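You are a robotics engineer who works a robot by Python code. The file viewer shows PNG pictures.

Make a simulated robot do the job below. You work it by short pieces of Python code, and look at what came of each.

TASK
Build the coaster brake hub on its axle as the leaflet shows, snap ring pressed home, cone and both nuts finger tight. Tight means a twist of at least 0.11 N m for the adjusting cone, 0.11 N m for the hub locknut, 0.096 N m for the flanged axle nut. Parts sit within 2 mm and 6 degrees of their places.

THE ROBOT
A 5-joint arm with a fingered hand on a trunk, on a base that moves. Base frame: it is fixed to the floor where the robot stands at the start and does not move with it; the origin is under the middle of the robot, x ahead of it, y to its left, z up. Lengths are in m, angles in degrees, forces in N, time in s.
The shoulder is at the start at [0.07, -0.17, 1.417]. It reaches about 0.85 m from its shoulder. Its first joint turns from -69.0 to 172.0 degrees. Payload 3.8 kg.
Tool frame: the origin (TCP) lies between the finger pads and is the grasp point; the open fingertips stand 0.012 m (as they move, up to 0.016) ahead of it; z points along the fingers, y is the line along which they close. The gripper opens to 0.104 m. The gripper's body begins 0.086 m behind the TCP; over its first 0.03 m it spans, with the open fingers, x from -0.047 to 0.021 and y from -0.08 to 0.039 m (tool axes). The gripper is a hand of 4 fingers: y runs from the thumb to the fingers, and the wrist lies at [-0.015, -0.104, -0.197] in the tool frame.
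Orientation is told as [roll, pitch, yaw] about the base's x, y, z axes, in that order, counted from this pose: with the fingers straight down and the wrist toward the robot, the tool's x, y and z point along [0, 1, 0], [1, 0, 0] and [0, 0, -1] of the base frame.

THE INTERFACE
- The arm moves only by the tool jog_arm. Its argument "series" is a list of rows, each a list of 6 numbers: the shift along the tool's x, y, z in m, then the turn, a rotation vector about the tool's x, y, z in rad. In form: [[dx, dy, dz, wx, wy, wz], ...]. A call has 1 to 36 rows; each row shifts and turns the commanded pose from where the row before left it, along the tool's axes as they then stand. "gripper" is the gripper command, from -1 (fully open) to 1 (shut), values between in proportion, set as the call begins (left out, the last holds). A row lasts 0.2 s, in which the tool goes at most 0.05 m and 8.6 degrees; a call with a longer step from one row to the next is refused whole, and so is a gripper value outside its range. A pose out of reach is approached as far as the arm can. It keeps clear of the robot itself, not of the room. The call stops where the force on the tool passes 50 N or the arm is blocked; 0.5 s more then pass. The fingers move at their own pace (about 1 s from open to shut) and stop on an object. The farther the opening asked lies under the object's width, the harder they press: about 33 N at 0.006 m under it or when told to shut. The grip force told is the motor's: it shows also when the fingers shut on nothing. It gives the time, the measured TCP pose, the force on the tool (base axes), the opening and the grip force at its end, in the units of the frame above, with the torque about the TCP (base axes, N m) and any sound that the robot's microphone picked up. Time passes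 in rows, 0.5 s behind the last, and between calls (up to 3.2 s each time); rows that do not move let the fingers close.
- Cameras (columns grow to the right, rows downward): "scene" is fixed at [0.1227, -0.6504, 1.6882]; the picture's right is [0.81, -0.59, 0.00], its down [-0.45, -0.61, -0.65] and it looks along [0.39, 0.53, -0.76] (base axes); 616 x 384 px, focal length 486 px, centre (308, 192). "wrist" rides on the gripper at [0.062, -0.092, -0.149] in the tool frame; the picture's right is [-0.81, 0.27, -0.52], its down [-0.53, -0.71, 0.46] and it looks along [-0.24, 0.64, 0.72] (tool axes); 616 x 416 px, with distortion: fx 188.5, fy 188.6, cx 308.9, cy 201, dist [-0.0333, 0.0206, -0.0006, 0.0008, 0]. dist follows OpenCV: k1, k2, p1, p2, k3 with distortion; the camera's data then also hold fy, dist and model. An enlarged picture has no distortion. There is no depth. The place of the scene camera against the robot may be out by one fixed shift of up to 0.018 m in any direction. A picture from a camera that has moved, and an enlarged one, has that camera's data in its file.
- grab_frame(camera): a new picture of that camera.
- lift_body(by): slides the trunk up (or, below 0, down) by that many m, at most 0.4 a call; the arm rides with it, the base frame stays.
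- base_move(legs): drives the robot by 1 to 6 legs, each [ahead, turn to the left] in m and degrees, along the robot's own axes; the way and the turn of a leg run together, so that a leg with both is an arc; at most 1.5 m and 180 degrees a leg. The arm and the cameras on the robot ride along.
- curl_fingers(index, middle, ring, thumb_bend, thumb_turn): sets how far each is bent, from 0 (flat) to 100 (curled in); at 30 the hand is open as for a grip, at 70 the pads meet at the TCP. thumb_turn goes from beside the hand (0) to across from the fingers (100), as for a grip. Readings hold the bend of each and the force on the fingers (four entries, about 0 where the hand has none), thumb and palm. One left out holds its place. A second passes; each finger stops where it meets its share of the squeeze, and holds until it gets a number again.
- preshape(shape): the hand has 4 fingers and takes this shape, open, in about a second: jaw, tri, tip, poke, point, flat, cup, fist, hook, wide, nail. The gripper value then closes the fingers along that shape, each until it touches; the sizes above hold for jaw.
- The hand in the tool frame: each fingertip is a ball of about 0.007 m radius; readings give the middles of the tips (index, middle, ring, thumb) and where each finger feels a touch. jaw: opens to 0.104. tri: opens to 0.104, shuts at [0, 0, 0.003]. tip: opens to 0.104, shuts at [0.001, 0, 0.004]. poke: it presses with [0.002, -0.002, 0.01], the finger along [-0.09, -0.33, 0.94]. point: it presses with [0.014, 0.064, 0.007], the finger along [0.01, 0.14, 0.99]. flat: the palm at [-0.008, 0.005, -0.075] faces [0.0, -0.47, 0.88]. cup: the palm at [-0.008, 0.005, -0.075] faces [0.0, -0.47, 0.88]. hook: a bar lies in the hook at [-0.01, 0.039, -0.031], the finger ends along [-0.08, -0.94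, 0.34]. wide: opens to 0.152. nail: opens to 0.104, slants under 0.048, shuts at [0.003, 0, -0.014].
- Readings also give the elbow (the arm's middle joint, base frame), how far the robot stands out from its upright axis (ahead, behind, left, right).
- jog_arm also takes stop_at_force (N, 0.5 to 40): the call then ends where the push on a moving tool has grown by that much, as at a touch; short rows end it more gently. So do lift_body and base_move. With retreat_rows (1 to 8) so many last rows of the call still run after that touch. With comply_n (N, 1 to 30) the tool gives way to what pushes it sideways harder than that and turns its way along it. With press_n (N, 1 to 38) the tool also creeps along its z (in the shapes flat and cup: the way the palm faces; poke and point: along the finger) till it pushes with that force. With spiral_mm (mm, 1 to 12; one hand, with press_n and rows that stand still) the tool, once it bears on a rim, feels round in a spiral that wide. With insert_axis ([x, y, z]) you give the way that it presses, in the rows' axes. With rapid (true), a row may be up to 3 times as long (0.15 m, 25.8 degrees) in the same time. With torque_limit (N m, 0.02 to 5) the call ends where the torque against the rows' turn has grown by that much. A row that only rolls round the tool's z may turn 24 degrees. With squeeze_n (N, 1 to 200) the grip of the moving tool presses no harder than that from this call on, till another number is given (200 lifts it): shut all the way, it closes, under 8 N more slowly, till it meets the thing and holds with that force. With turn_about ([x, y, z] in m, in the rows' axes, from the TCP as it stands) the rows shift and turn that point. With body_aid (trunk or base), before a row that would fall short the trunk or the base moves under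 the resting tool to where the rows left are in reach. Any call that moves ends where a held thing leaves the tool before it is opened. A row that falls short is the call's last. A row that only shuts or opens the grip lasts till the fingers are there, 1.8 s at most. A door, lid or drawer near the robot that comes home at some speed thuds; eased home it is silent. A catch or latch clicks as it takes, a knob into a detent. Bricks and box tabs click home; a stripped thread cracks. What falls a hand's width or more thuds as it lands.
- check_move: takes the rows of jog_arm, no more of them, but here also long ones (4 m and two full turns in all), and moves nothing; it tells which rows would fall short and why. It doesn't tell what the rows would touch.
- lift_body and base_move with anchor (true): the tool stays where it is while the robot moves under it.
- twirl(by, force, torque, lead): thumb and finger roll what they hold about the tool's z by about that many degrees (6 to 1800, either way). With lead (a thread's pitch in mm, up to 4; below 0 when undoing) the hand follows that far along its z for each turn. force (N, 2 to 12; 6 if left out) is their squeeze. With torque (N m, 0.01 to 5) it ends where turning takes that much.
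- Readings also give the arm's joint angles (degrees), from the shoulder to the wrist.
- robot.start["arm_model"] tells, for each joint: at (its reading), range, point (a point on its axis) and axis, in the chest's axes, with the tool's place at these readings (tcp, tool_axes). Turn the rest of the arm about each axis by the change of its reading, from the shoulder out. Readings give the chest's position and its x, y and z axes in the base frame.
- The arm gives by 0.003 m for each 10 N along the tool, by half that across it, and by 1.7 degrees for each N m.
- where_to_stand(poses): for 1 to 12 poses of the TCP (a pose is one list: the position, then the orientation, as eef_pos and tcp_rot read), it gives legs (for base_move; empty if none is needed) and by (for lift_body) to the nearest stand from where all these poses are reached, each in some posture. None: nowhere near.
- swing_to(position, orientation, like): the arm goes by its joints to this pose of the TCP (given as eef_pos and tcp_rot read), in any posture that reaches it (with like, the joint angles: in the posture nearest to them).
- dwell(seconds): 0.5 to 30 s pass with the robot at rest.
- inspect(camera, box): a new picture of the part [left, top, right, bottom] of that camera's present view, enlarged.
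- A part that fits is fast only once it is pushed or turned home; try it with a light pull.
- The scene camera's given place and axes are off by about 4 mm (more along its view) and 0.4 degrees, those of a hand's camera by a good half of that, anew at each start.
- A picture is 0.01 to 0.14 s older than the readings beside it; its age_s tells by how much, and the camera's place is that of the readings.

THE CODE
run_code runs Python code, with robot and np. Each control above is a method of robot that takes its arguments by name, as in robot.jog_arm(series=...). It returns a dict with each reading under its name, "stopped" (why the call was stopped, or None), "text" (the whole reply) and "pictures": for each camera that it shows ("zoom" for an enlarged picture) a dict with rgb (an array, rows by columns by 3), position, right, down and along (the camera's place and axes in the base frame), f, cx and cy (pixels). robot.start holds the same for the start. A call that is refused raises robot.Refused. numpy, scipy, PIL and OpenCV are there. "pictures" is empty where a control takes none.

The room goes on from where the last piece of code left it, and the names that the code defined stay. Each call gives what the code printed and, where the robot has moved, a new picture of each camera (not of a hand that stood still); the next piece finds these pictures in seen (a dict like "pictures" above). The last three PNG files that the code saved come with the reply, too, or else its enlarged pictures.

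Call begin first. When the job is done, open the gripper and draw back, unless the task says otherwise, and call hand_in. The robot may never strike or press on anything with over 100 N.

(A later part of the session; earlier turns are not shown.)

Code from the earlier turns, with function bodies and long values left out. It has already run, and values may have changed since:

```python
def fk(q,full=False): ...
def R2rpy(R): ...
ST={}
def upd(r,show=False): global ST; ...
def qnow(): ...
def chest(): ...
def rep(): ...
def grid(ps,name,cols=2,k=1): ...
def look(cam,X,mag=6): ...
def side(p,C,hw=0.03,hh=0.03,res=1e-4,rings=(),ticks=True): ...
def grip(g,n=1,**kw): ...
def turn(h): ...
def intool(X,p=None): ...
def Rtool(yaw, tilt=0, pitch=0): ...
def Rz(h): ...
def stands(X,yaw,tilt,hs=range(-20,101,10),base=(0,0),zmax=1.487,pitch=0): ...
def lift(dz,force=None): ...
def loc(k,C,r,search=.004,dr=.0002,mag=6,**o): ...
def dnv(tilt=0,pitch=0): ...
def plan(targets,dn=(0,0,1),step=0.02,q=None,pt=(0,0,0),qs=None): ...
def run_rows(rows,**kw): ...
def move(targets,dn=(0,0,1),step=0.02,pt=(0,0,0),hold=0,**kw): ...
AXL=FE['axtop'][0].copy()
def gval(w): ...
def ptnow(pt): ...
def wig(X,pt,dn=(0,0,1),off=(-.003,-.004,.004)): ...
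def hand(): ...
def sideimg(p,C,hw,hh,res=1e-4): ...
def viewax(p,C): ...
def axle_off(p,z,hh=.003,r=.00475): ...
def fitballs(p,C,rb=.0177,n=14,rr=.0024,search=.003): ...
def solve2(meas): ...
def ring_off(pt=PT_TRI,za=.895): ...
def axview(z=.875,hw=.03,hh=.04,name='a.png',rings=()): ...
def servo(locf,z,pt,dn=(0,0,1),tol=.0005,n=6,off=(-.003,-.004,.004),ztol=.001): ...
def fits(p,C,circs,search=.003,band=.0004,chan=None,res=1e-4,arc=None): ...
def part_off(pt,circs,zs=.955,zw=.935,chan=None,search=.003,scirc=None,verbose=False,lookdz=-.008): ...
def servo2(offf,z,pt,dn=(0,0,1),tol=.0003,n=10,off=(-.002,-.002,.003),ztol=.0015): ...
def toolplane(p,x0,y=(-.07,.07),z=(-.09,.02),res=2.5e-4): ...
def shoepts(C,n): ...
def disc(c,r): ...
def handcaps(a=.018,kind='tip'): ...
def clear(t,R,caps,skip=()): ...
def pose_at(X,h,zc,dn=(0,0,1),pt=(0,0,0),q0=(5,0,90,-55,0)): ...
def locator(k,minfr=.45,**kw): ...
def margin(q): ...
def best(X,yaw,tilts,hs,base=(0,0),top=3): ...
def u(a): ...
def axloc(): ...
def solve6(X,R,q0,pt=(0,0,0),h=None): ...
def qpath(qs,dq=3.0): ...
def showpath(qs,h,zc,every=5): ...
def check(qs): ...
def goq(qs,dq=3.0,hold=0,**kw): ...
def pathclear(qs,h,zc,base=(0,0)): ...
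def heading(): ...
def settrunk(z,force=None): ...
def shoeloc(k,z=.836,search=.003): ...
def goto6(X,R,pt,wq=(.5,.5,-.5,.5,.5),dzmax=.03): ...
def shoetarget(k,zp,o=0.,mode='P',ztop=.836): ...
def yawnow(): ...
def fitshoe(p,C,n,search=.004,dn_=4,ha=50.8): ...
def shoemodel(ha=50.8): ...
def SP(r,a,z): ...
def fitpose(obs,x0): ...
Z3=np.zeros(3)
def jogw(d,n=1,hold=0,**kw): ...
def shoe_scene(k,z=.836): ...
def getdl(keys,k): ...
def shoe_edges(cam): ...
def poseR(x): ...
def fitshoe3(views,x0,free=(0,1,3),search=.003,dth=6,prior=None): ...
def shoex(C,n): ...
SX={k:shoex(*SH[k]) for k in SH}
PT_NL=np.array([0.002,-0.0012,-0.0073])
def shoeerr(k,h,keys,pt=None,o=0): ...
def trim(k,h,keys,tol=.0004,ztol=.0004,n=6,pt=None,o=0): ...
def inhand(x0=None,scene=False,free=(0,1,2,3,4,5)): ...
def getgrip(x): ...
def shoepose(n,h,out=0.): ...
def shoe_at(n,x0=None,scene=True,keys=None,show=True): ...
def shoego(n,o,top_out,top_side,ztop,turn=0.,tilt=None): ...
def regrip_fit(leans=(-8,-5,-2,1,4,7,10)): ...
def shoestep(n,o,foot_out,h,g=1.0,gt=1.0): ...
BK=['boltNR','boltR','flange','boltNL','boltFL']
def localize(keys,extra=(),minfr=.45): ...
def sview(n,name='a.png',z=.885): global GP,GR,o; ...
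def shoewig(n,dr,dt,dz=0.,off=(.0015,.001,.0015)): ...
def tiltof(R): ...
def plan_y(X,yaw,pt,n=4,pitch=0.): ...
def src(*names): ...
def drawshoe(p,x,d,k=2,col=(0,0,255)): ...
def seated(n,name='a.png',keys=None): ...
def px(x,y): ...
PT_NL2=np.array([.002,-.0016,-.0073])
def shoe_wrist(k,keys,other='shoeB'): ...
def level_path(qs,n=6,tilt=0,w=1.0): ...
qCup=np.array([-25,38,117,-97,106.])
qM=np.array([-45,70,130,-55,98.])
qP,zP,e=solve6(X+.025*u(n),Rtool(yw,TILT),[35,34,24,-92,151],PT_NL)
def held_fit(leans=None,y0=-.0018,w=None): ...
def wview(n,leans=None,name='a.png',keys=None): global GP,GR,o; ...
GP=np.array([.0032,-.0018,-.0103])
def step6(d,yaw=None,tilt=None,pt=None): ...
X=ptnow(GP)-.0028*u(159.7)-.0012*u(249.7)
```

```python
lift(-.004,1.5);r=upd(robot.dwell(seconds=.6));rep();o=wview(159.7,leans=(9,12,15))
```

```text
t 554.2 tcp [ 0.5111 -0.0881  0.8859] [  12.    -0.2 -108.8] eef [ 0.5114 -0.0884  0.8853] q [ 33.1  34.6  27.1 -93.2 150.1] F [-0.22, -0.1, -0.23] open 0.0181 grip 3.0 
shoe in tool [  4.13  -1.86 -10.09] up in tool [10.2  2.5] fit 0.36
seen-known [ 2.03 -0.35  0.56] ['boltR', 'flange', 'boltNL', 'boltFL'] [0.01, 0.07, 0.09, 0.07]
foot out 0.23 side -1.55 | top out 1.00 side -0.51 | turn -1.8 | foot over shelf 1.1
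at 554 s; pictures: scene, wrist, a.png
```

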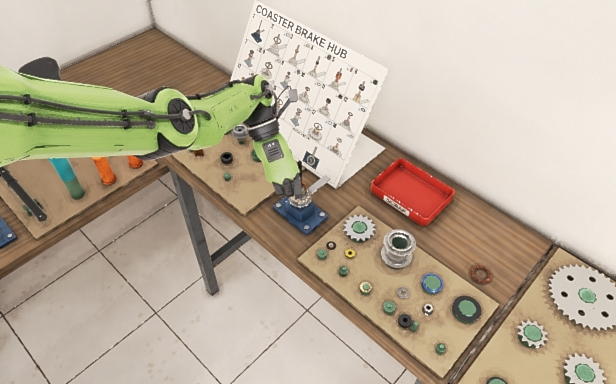

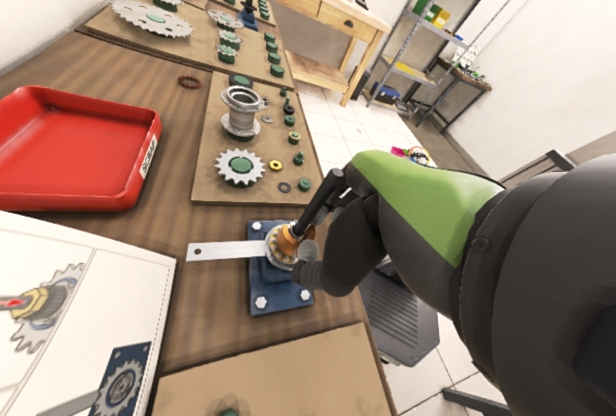

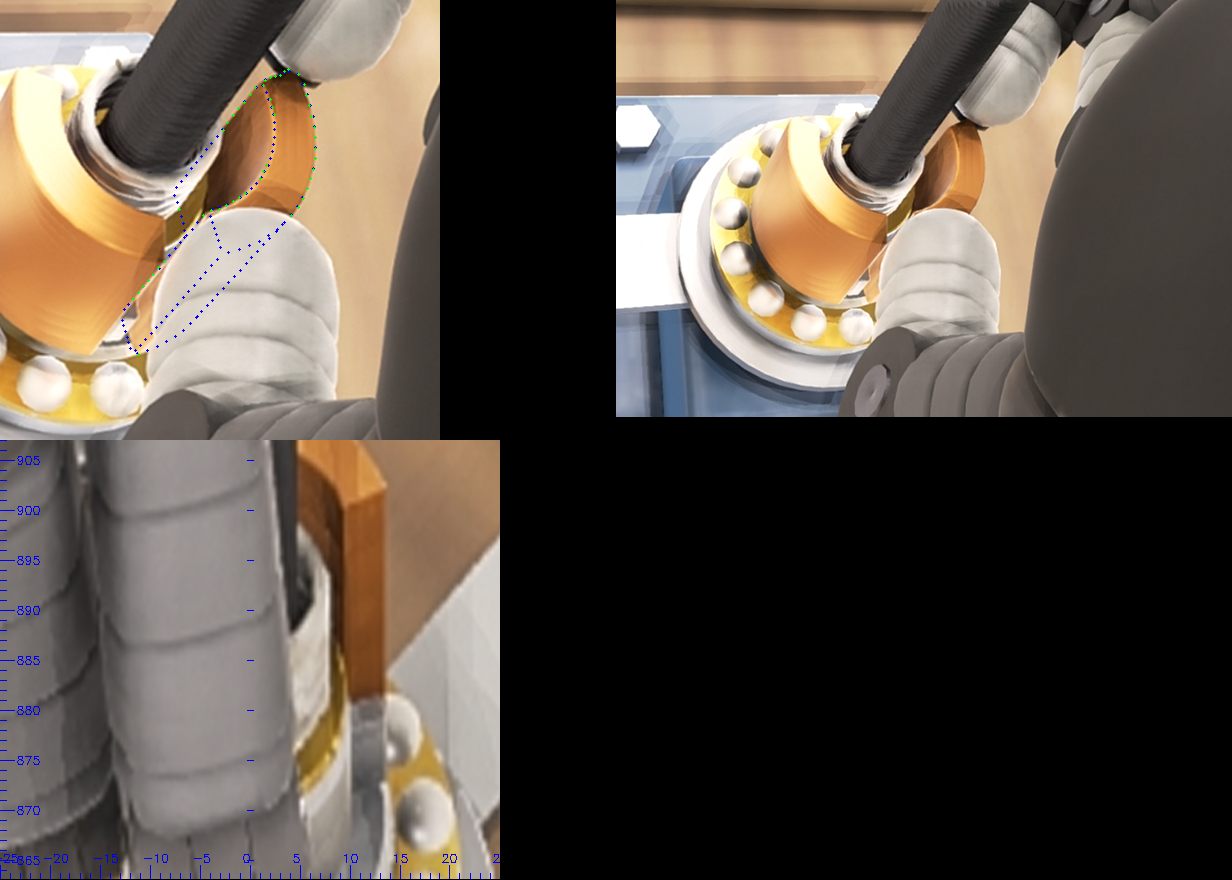

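```python
lift(-.0015,1.5);r=upd(robot.dwell(seconds=.6));rep();o=wview(159.7,leans=(9,12,15))
```

```text
t 555.7 tcp [ 0.511  -0.0887  0.8852] [  12.    -0.2 -108.8] eef [ 0.5116 -0.0885  0.8849] q [ 33.1  34.6  26.9 -93.  150.1] F [0.09, 0.0, 0.31] open 0.0181 grip 2.7 
shoe in tool [ 4.32 -1.88 -9.78] up in tool [12.5 -0.4] fit 0.38
seen-known [ 1.73 -0.93  0.1 ] ['boltR', 'flange', 'boltNL', 'boltFL'] [0.05, 0.12, 0.11, 0.1]
foot out 0.81 side -0.24 | top out 0.58 side -0.56 | turn -1.7 | foot over shelf 0.6
at 556 s; pictures: scene, wrist, a.png
```

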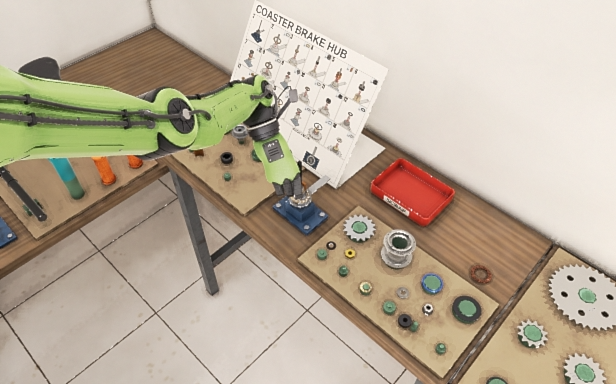

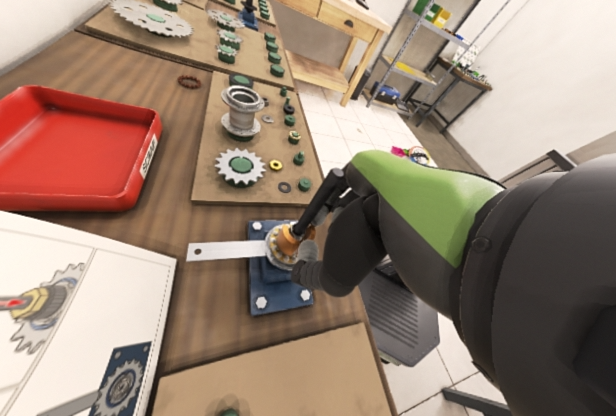

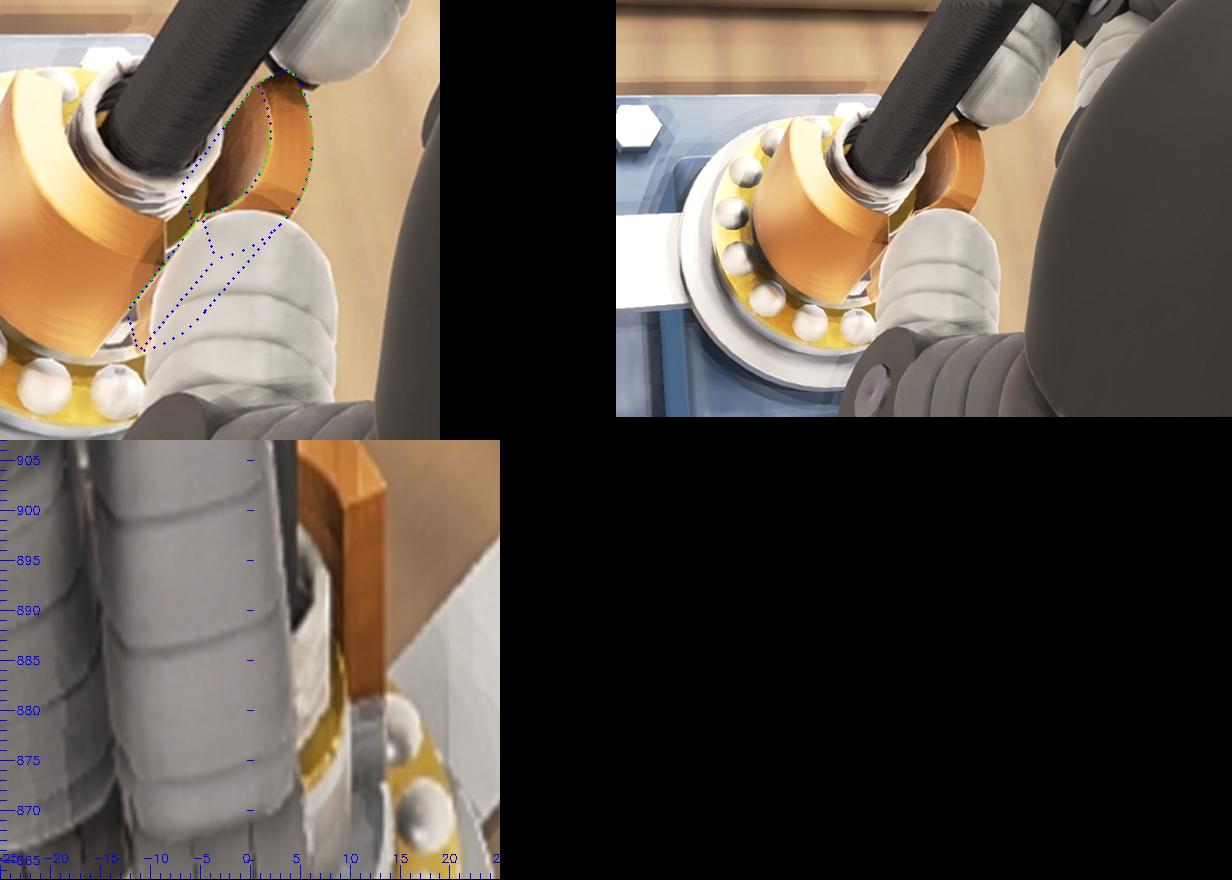

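```python
grip(gval(.028),2);rep()
def seatedw(n,keys=None,scene=False):
    dl=localize(keys or BK);x0=np.r_[AXL[:2]+.00964*u(n)[:2],.895,np.radians(n),0,0]
    V=[(look('wrist',x0[:3]+dl-[0,0,.012]),dl)]+([(look('scene',x0[:3]-[0,0,.012]),Z3)] if scene else [])
    x=fitshoe3(V,x0,free=[0,1,3],search=.001,dth=3);print(n,'out %.2f side %.2f turn %.1f'%(((x[:3]-AXL)@u(n)-.00964)*1e3,(x[:3]-AXL)@u(n+90)*1e3,(np.degrees(x[3])-n+180)%360-180),fitshoe3.fr)
    return list(fitshoe3.vis)
v=seatedw(159.7)+seatedw(39.7);grid(v,'a.png')
```

```text
t 557.0 tcp [ 0.5114 -0.0882  0.8852] [  12.    -0.1 -108.8] eef [ 0.5116 -0.0885  0.8848] q [ 33.2  34.6  26.8 -92.9 150.1] F [0.1, 0.15, -0.07] open 0.0275 grip 0.1 
seen-known [ 2.11 -0.31  0.28] ['boltR', 'flange', 'boltFL'] [0.04, 0.06, 0.03]
159.7 out 0.58 side -0.35 turn -1.9 [0.49]
seen-known [ 2.11 -0.28  0.34] ['boltR', 'flange', 'boltFL'] [0.05, 0.07, 0.04]
39.7 out 0.25 side 0.38 turn -0.3 [0.66]
at 557 s; pictures: scene, wrist, a.png
```

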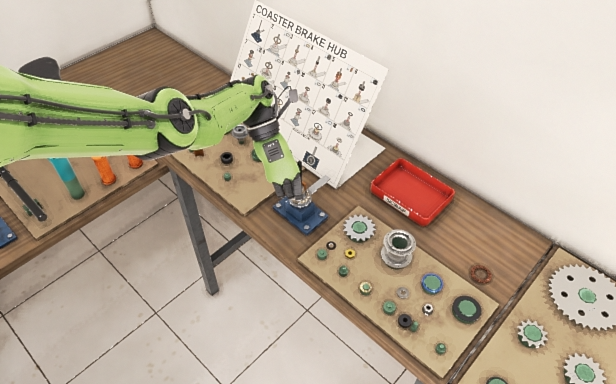

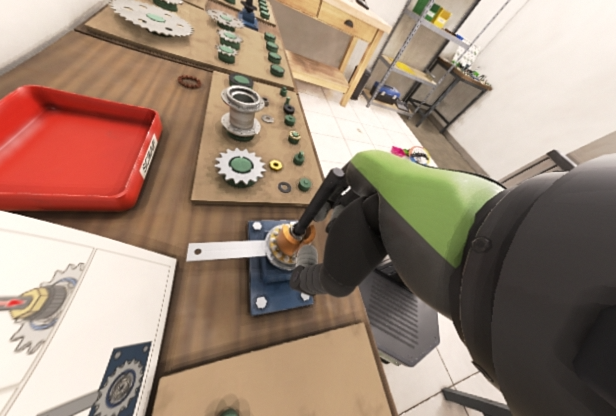

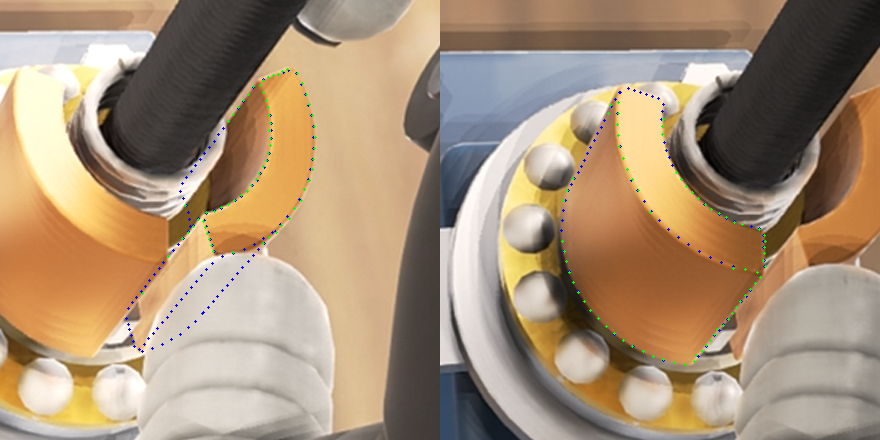

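```python
lift(.012,2);settrunk(1.485,3);rep()
path=[qP]+level_path([qP,qCup],10,12);c,Rc=chest()
for q in path:
    p,R=fk(q);print((c+Rc@p).round(3),end=' ')
print(pathclear(path,heading(),c[2],c[:2]))
goq(path[:1],dq=1.5);goq(path[1:],dq=3.5);rep()
s=look('scene',AXL*[1,1,0]+[0,0,.885]);grid([s,side(s,AXL*[1,1,0]+[0,0,.885],.025,.022)],'a.png')
```

```text
t 562.3 tcp [ 0.514  -0.0881  0.951 ] [  12.    -0.2 -108.8] eef [ 0.5113 -0.0875  0.9504] q [ 33.1  34.6  27.1 -93.2 150.1] F [0.2, -0.7, 1.2] open 0.0275 grip 0.0 
[ 0.489 -0.081  0.924] [ 0.496 -0.086  0.922] [ 0.499 -0.089  0.924] [ 0.499 -0.088  0.929] [ 0.494 -0.083  0.937] [ 0.485 -0.077  0.948] [ 0.471 -0.068  0.961] [ 0.452 -0.058  0.977] [ 0.427 -0.047  0.996] [ 0.398 -0.037  1.017] [ 0.364 -0.028  1.04 ] leaflet 0.160 axle 0.006 lowest z 0.902 max tilt 12
t 569.9 tcp [ 0.3623 -0.0289  1.0401] [ 11.8   0.1 -22.5] eef [ 0.3606 -0.0284  1.0395] q [-20.   41.4 120.4 -94.  108.5] F [0.4, -0.7, -0.6] open 0.0275 grip 0.0
at 570 s; pictures: scene, wrist, a.png
```

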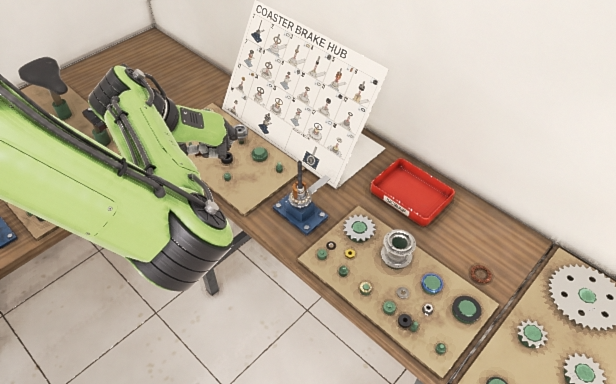

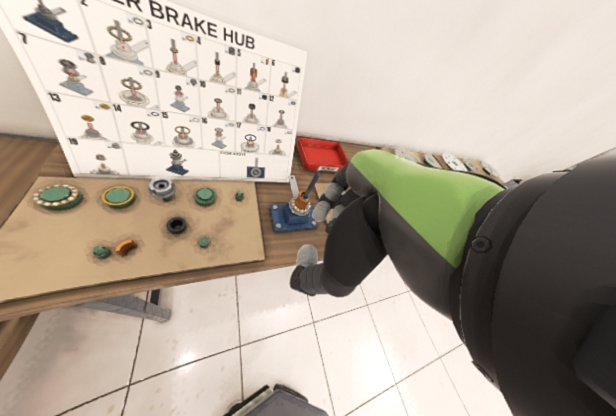

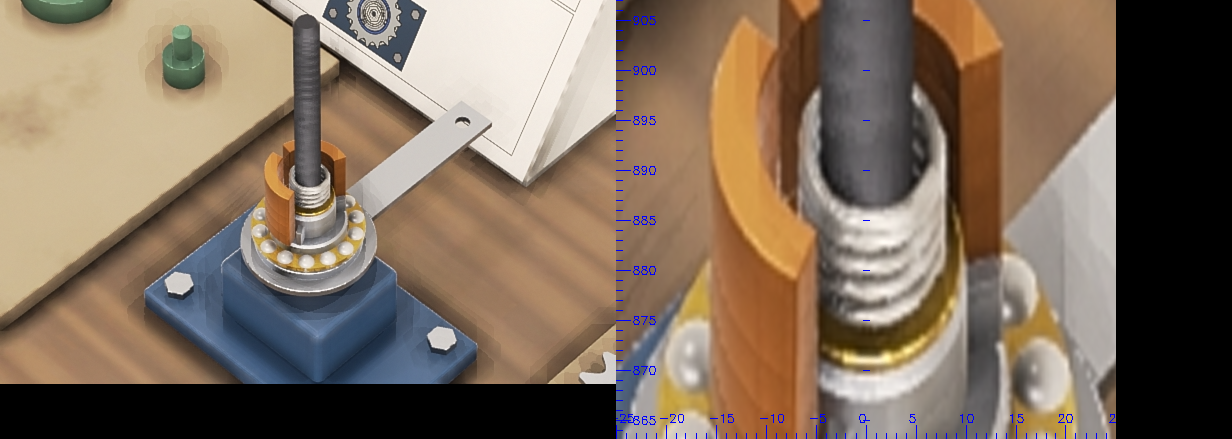

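```python
turn(45)
c=chest()[0];d=-(c[:2]@u(heading())[:2]);r=upd(robot.base_move(legs=[[float(d),0]]));print(r['stopped'],ST['robot x, y, heading'])
turn(61)
k='shoeB';s=look('scene',SX[k][:3]-[0,0,.012]);x=fitshoe3([(s,Z3)],SX[k].copy(),search=.002,dth=3);print(x,(x-SX[k])[:3]*1e3,np.degrees(x[3]),fitshoe3.fr)
yw=145.8;X=SX[k][:3]-[0,0,.003]
qB,zB,e=solve6(X,Rtool(yw),[-48,130,113,29,58],PT_NL);print(qB,zB,e)
path=level_path([qnow(),qM,[-46,110,114,-3,85],qB],5,3)[:-1]+[qB];c,Rc=chest()
print(pathclear([qnow()]+path,heading(),c[2],c[:2]));print(check(path));print(pathclear([qB],heading(),zB,c[:2]))
```

```text
chest [-0.1631 -0.1643  1.4857] heading 44.83 [-0.1645, -0.1646, 44.6]
None [0.0028, -0.0017, 44.8]
chest [-0.0013 -0.0041  1.4846] heading 60.65 [-0.0028, 0.0006, 60.5]
[0.421  0.2013 0.836  0.969  0.     0.    ] [0.2033 0.1695 0.    ] 55.52175873264956 [0.71]
[-48.8472 129.1207 111.9365  28.6781  58.0906] 1.1430113533490487 5.944018287491111e-12
leaflet 0.153 axle 0.097 lowest z 0.985 max tilt 12
every row is in reach
leaflet 0.120 axle 0.160 lowest z 0.806 max tilt 0
at 575 s; pictures: scene, wrist, 1280_zoom.png
```

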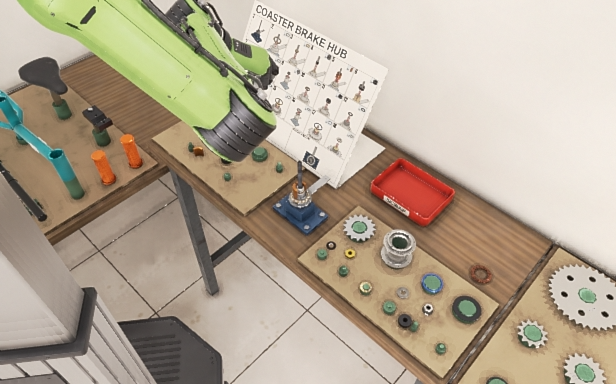

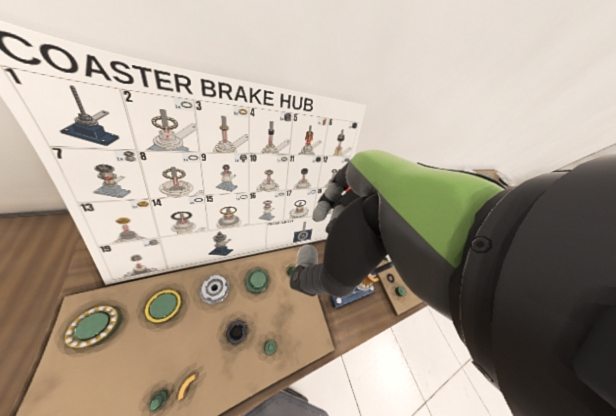

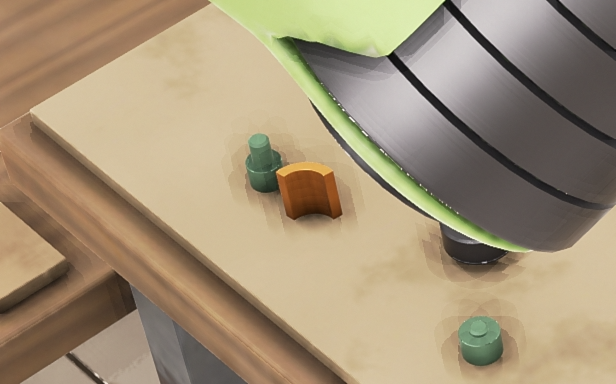

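```python
goq(path,dq=3.5,hold=1);grip(gval(.031),1,squeeze_n=4);settrunk(zB+.10);settrunk(zB+.035,3);rep();hand()
SX['shoeB']=x;localize.last=np.array([.001,-.002,0])
def shoe_wrist(k,keys):
    x0=SX[k].copy();x0[:2]+=localize.last[:2];w=look('wrist',x0[:3]-[0,0,.01]);xw=fitshoe3([(w,Z3)],x0,search=.003,dth=3)
    dl=localize(keys,[(SX[k][:3],xw[:3],w['position'])]);o=w['position'];xw[:3]=o+(xw[:3]-o)*(SX[k][2]+dl[2]-o[2])/(xw[2]-o[2]);shoe_wrist.w=w
    if fitshoe3.fr[0]<.4: raise RuntimeError('weak shoe fit')
    return xw
KEYS=['clutch','driver']
X,e,yw=shoeerr('shoeB',.006,KEYS,PT_NL2);grid(fitshoe3.vis+[shoe_wrist.w],'a.png')
```

```text
t 593.0 tcp [0.4212 0.2048 0.8625] [  0.1  -0.1 146. ] eef [0.422  0.2043 0.8615] q [-48.7 129.2 111.9  29.   58.1] F [0.5, 0.4, -0.1] open 0.0301 grip 0.1 
nail open 0.0301 bend [70.0, 93.0, 95.0, 50.0, 100.0] tips [[0.0026, 0.0221, -0.0123], [-0.0093, -0.0041, -0.0473], [-0.0253, -0.0071, -0.0555], [0.0018, -0.0232, -0.0146]] ff [0.0, 0.1, 0.0, 0.0, 0.0, 0.1] grip 0.1 touch None
seen-known [ 1.33 -2.49  0.72] ['clutch', 'driver'] [0.21, 0.27, 0.08]
err world [  0.72  -3.54 -27.1 ] tool [ 2.5  -2.62 27.1 ] yaw 0.29 fit [0.6]
at 593 s; pictures: scene, wrist, a.png
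```

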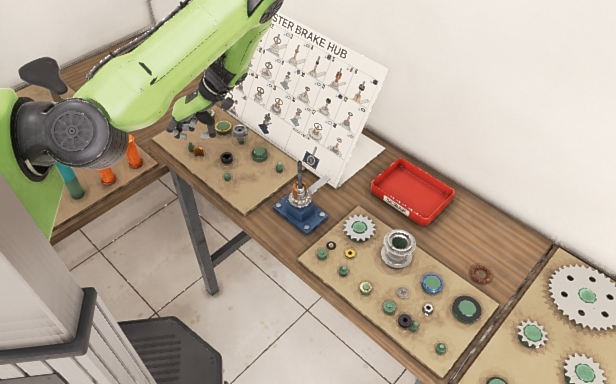

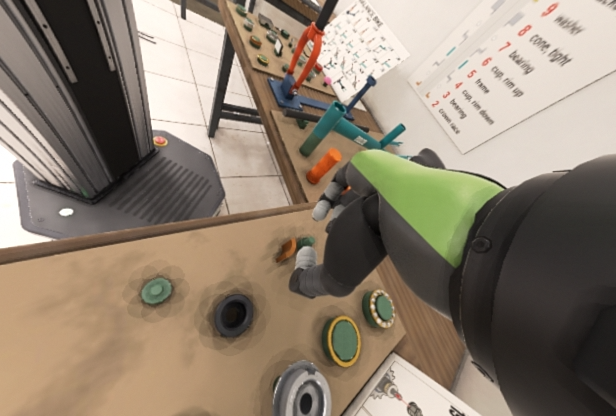

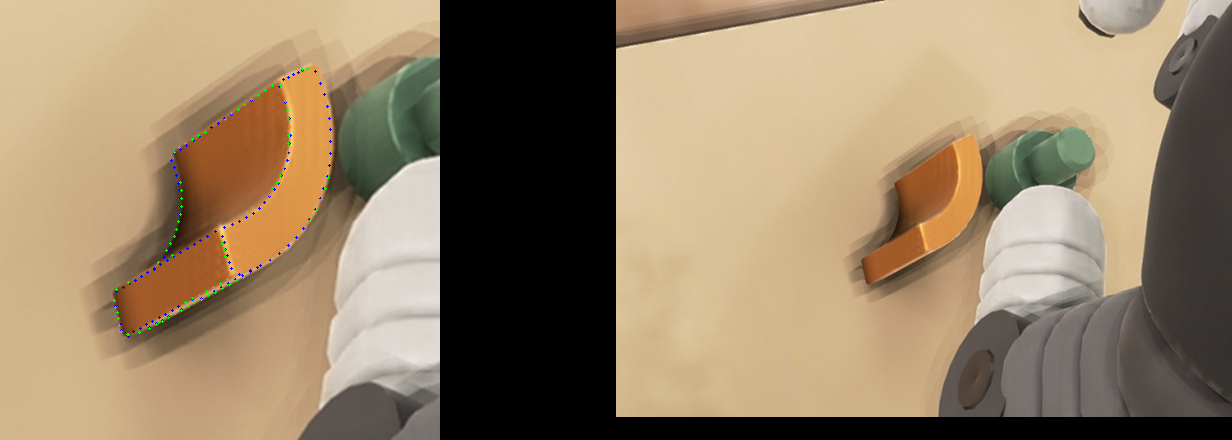

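```python
X,e,yw=shoeerr('shoeB',.008,KEYS,PT_NL2)
goto6(X,Rtool(yw),PT_NL2)
trim('shoeB',.008,KEYS,pt=PT_NL2,n=3);rep();s=look('scene',SX['shoeB'][:3]);grid(fitshoe3.vis+[shoe_wrist.w,s],'a.png')
```

```text
seen-known [ 1.31 -2.53  0.76] ['clutch', 'driver'] [0.24, 0.29, 0.09]
err world [  0.69  -3.65 -25.06] tool [ 2.61 -2.66 25.06] yaw 0.09 fit [0.63]
seen-known [ 3.35 -2.96 -0.82] ['clutch', 'driver'] [0.16, 0.29, 0.16]
err world [0.29 0.67 0.76] tool [-0.72  0.13 -0.75] yaw 0.01 fit [0.6]
seen-known [ 2.62 -1.8   0.05] ['clutch', 'driver'] [0.2, 0.27, 0.16]
err world [-0.37  0.02  0.44] tool [ 0.21  0.31 -0.44] yaw 2.41 fit [0.62]
seen-known [ 2.5  -1.72  0.16] ['clutch', 'driver'] [0.2, 0.29, 0.15]
err world [-0.42 -0.17  0.59] tool [ 0.4   0.24 -0.59] yaw 2.33 fit [0.63]
seen-known [ 2.79 -2.4   0.3 ] ['clutch', 'driver'] [0.21, 0.29, 0.15]
err world [0.73 0.13 0.25] tool [-0.53 -0.52 -0.25] yaw 1.01 fit [0.56]
t 598.1 tcp [0.4228 0.2014 0.8368] [ -0.2   0.2 144.6] eef [0.4228 0.2011 0.8361] q [-49.6 128.2 112.3  27.   57.9] F [0.9, -0.1, 0.1] open 0.0301 grip 0.0
at 598 s; pictures: scene, wrist, a.png
```

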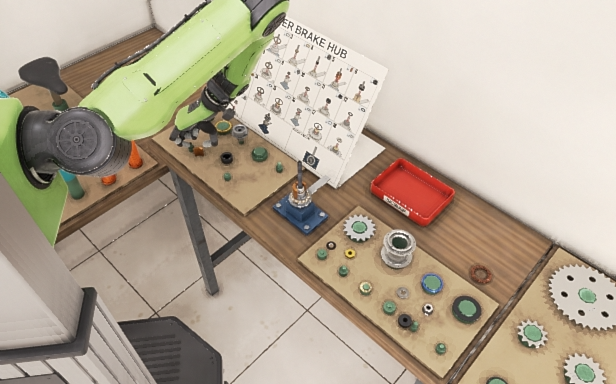

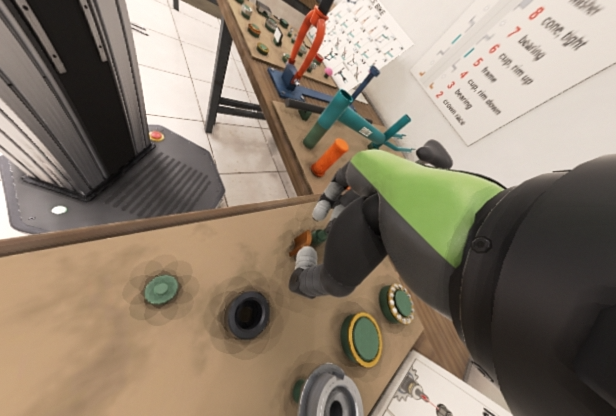

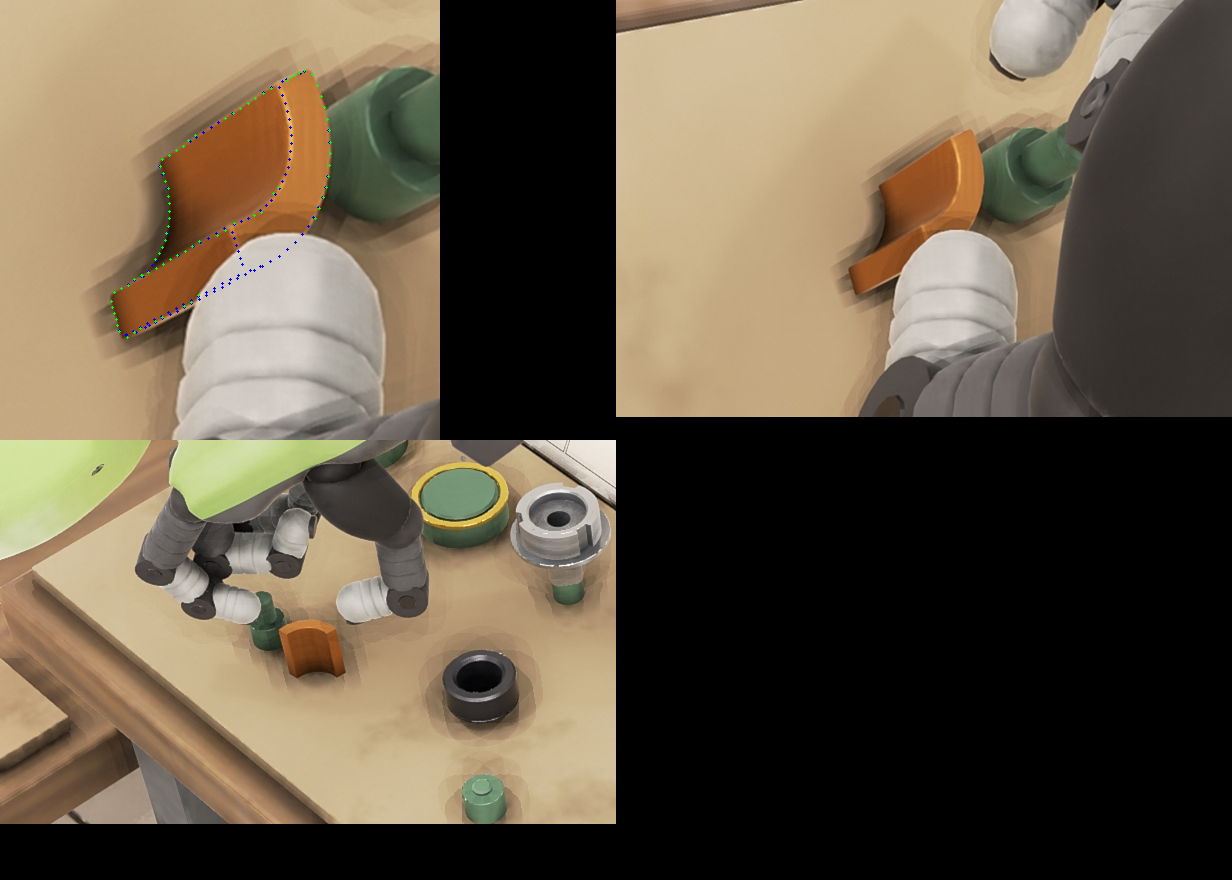

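```python
X,e,yw=shoeerr('shoeB',-.003,KEYS,PT_NL2)
goto6(X,Rtool(yw),PT_NL2,wq=(.3,.3,-.3,.3,.3))
X,e,yw=shoeerr('shoeB',-.003,KEYS,PT_NL2);rep();s=look('scene',SX['shoeB'][:3]);grid(fitshoe3.vis+[shoe_wrist.w,s],'a.png')
```

```text
seen-known [ 2.79 -2.41  0.32] ['clutch', 'driver'] [0.2, 0.29, 0.16]
err world [  0.73   0.12 -10.74] tool [-0.49 -0.49 10.74] yaw 0.98 fit [0.58]
seen-known [ 3.36 -1.62  0.44] ['clutch', 'driver'] [0.17, 0.25, 0.14]
err world [-0.23 -0.12 -0.73] tool [0.23 0.11 0.73] yaw -0.08 fit [0.59]
t 600.6 tcp [0.4242 0.2024 0.8269] [  0.1  -0.1 145.6] eef [0.4229 0.2005 0.8268] q [-49.5 128.5 111.6  28.6  57.5] F [0.0, -0.9, 0.6] open 0.0301 grip 0.1
at 601 s; pictures: scene, wrist, a.png
```

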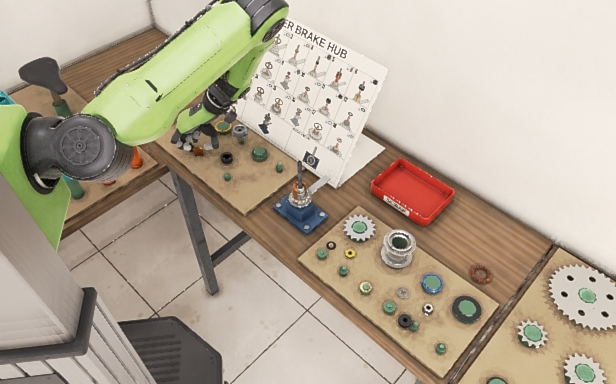

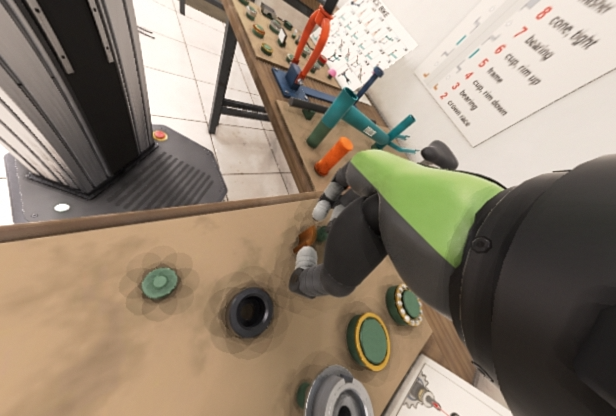

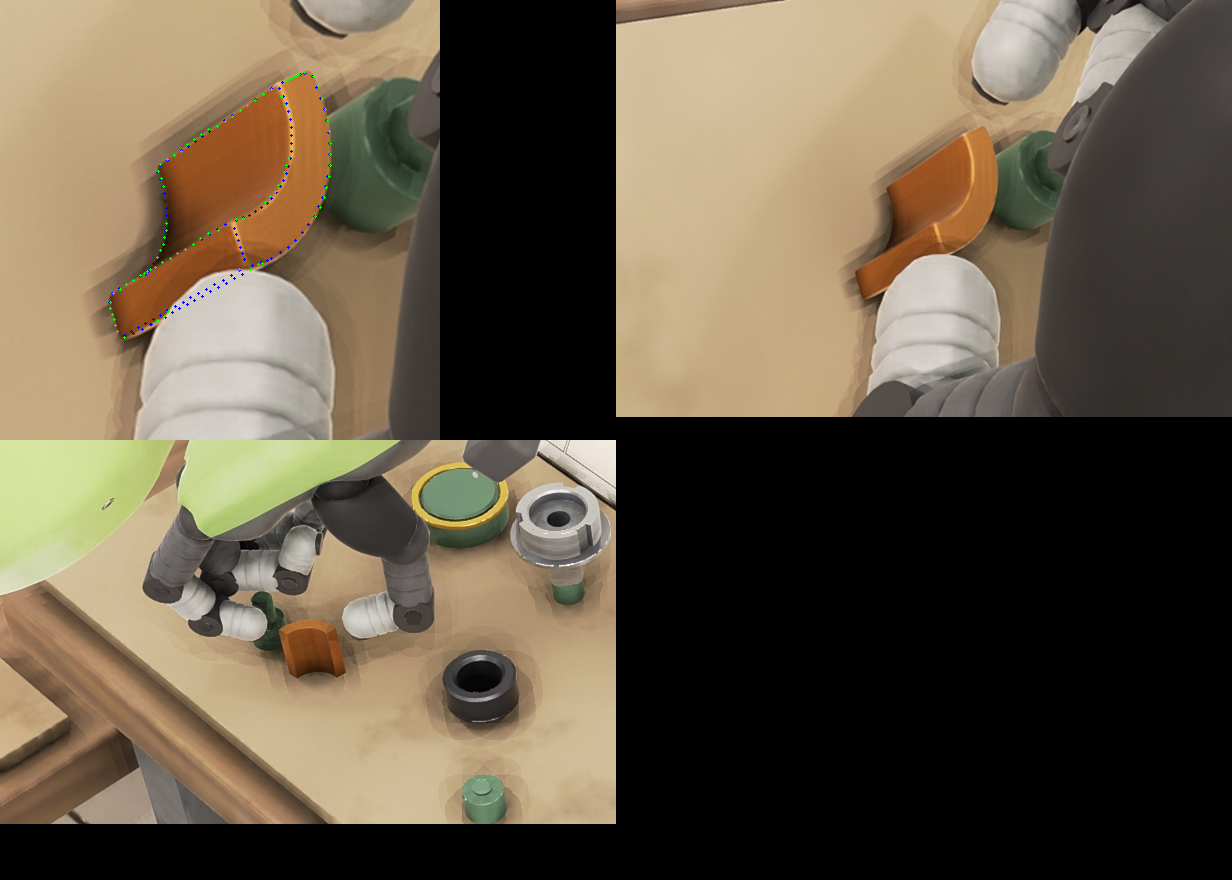

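```python
lift(-.0006)
grip(gval(.025),2,squeeze_n=4);grip(1,3,squeeze_n=4);hand()
x=inhand();v=list(fitshoe3.vis)
lift(.012,3);GP,GR=getgrip(x);x=held_fit(leans=(-6,-3,0));GP,GR=getgrip(x);hand()
s=look('scene',SX['shoeB'][:3]);grid(v+[held_fit.vis,s],'a.png')
n=279.7;X=np.r_[AXL[:2]+.0105*u(n)[:2],.892]
for ti in (10,13): print(ti,[a for a in stands(X-Rtool(9.7,ti)@PT_NL,9.7,ti,hs=range(-14,14,2)) if a[1]>1.2])
```

```text
nail open 0.0187 bend [72.0, 97.0, 99.0, 50.0, 100.0] tips [[0.003, 0.0166, -0.0139], [-0.008, -0.0032, -0.0538], [-0.0249, -0.0075, -0.0611], [0.0022, -0.0175, -0.0154]] ff [3.8, 0.0, 0.0, 0.0, 3.7, 0.0] grip 3.9 touch [[0.0019, 0.012, -0.0083], None, None, [0.004, -0.0119, -0.0085]]
shoe in tool [  3.29  -2.15 -11.48] turn -2.7 up in tool (deg) [-0.9 -0.1] fit [0.64]
shoe in tool [ 2.84 -1.01 -1.15] up in tool [-0.8 -0.1] fit 0.3
nail open 0.0186 bend [72.0, 98.0, 100.0, 50.0, 100.0] tips [[0.003, 0.0166, -0.0139], [-0.0086, -0.0038, -0.0551], [-0.0252, -0.0051, -0.0626], [0.0022, -0.0175, -0.0154]] ff [3.6, 0.0, 0.1, 0.0, 3.5, 0.0] grip 4.4 touch [[0.0014, 0.0119, -0.0079], None, None, [0.0025, -0.0113, -0.0079]]
10 []
13 []
at 605 s; pictures: scene, wrist, a.png
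```

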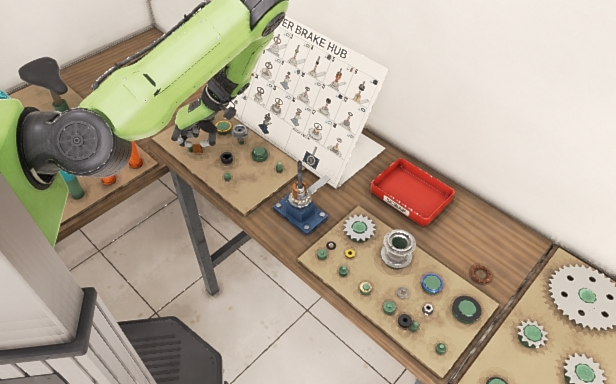

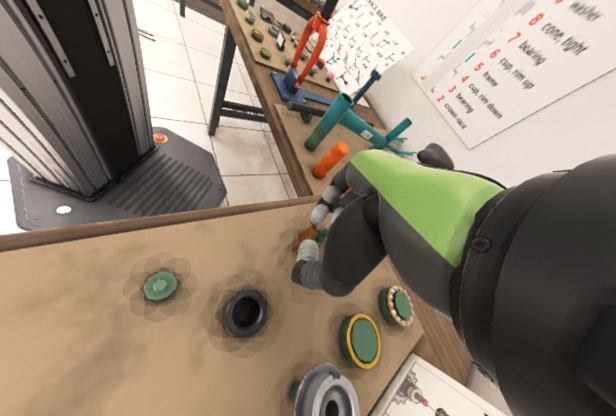

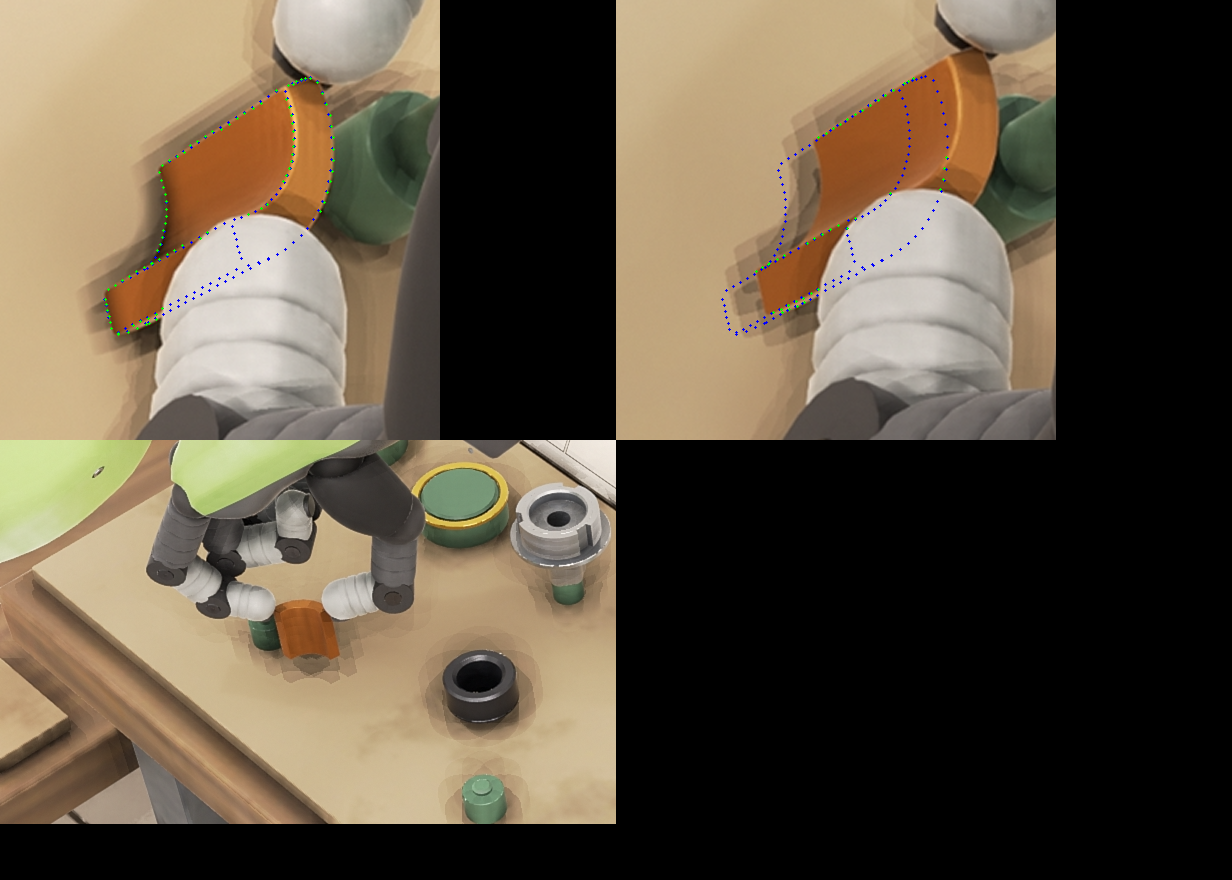

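```python
GP=np.array([.0033,-.0019,-.0112]);x=held_fit(leans=(-6,-3,0));GP,GR=getgrip(x)
TILT=12;yw=9.7+2
for h in (42,43,44,45,46,47):
    q,z,e=solve6(X,Rtool(yw,TILT),[-47,62,107,-32,96],PT_NL,h=h);q2,z2,e2=solve6(X+.02*u(n),Rtool(yw,TILT),q,PT_NL,h=h);print(h,q.round(0),round(z,3),e<1e-5,q2.round(0),round(z2,3),e2<1e-5)
grid([held_fit.vis],'a.png')
```

```text
shoe in tool [  2.94  -1.76 -11.  ] up in tool [-1.8  0.5] fit 0.64
42 [-49.  71. 111. -30. 102.] 1.362 True [-48.  68. 106. -26.  99.] 1.38 True
43 [-48.  68. 109. -29.  99.] 1.373 True [-48.  65. 104. -25.  97.] 1.391 True
44 [-48.  65. 107. -28.  97.] 1.385 True [-47.  62. 102. -23.  95.] 1.402 True
45 [-47.  62. 104. -27.  95.] 1.397 True [-46.  60.  99. -22.  93.] 1.414 True
46 [-46.  59. 102. -26.  93.] 1.41 True [-45.  57.  97. -21.  91.] 1.426 True
47 [-45.  56.  99. -24.  90.] 1.424 True [-44.  54.  94. -19.  89.] 1.439 True
at 605 s; pictures: a.png
```

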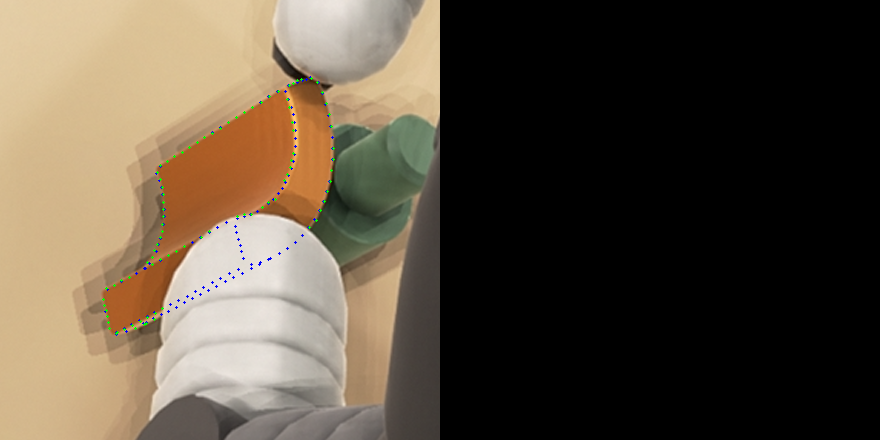

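```python
lift(.06,3);settrunk(1.485);turn(42)
qP,zP,e=solve6(X+.012*u(n),Rtool(yw,TILT),[-48,68,106,-26,99],PT_NL);print(qP,zP)
path=level_path([qnow(),[-50,100,112,-3,85],qP],6,8)[:-1]+[qP];c,Rc=chest()
for q in path:
    p,R=fk(q);print(q.round(0),(c+Rc@p).round(3),R2rpy(Rc@R).round(0))
print(pathclear([qnow()]+path,heading(),c[2],c[:2]));print(check(path))
```

```text
chest [-0.0011 -0.002   1.4858] heading 42.06 [-0.0026, -0.0018, 42.3]
[-48.7879  69.4042 108.1053 -27.9658 100.3624] 1.3708053260727544
[-54. 125. 113.  25.  65.] [0.439 0.035 1.134] [  8.  -0. 117.]
[-54. 120. 113.  20.  69.] [0.449 0.029 1.122] [  8.  -0. 107.]
[-54. 115. 113.  14.  74.] [0.461 0.022 1.111] [ 8. -0. 97.]
[-54. 110. 113.   9.  78.] [0.474 0.013 1.099] [ 8. -0. 86.]
[-54. 105. 113.   3.  82.] [0.488 0.002 1.088] [ 8. -0. 76.]
[-53. 100. 113.  -2.  86.] [ 0.501 -0.012  1.076] [ 8. -0. 65.]
[-53.  95. 112.  -7.  88.] [ 0.511 -0.031  1.062] [ 8. -0. 56.]
[-53.  90. 111. -11.  91.] [ 0.519 -0.052  1.048] [ 8. -0. 47.]
[-53.  85. 110. -16.  93.] [ 0.525 -0.073  1.034] [ 8. -0. 38.]
[-52.  80. 109. -20.  95.] [ 0.53  -0.094  1.02 ] [ 8. -0. 29.]
[-51.  75. 108. -25.  97.] [ 0.533 -0.115  1.007] [ 8. -0. 20.]
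[-49.  69. 108. -28. 100.] [ 0.526 -0.113  0.999] [12. -0. 12.]
leaflet 0.160 axle 0.013 lowest z 0.980 max tilt 12
every row is in reach
at 615 s; pictures: scene, wrist
```

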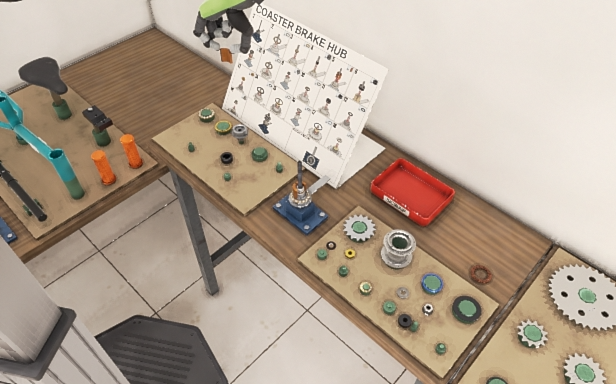

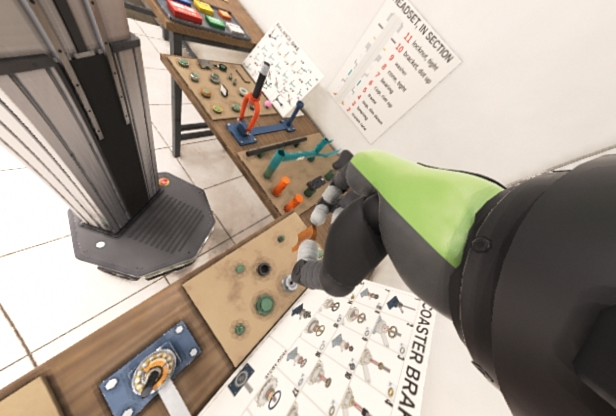

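```python
goq(path,dq=3,hold=1);rep();localize.last=np.array([.0015,-.0015,0]);o=wview(279.7,leans=(-6,-3,0,3))
if o['fr']>.004:
    lift(.025-o['h'],2);rep();o=wview(279.7)
```

```text
t 620.2 tcp [ 0.5272 -0.112   1.0002] [12.1 -0.2 11.6] eef [ 0.5273 -0.1141  0.9996] q [-48.5  69.  108.1 -28.1 100. ] F [-0.4, -0.6, -0.2] open 0.0186 grip 4.4 
shoe in tool [  3.02  -1.78 -10.95] up in tool [-2.1  0.4] fit 0.57
seen-known [ 0.43  1.1  -0.87] ['boltNR', 'boltR', 'flange', 'boltNL', 'boltFL'] [0.12, 0.09, 0.12, 0.17, 0.11]
foot out 6.29 side -0.61 | top out 12.66 side -0.31 | turn -1.1 | foot over shelf 118.2
t 626.4 tcp [ 0.5272 -0.1138  0.9071] [12.  -0.2 11.7] eef [ 0.5265 -0.1134  0.9065] q [-48.5  68.9 108.  -28.   99.8] F [-0.2, 0.4, 1.3] open 0.0186 grip 3.8 
shoe in tool [  3.16  -1.84 -11.01] up in tool [-1.5  0.3] fit 0.6
seen-known [ 0.25 -0.35 -0.39] ['boltNR', 'flange', 'boltNL', 'boltFL'] [0.07, 0.17, 0.22, 0.08]
foot out 6.82 side -0.50 | top out 12.92 side -0.21 | turn -1.2 | foot over shelf 24.6
at 626 s; pictures: scene, wrist, a.png
```

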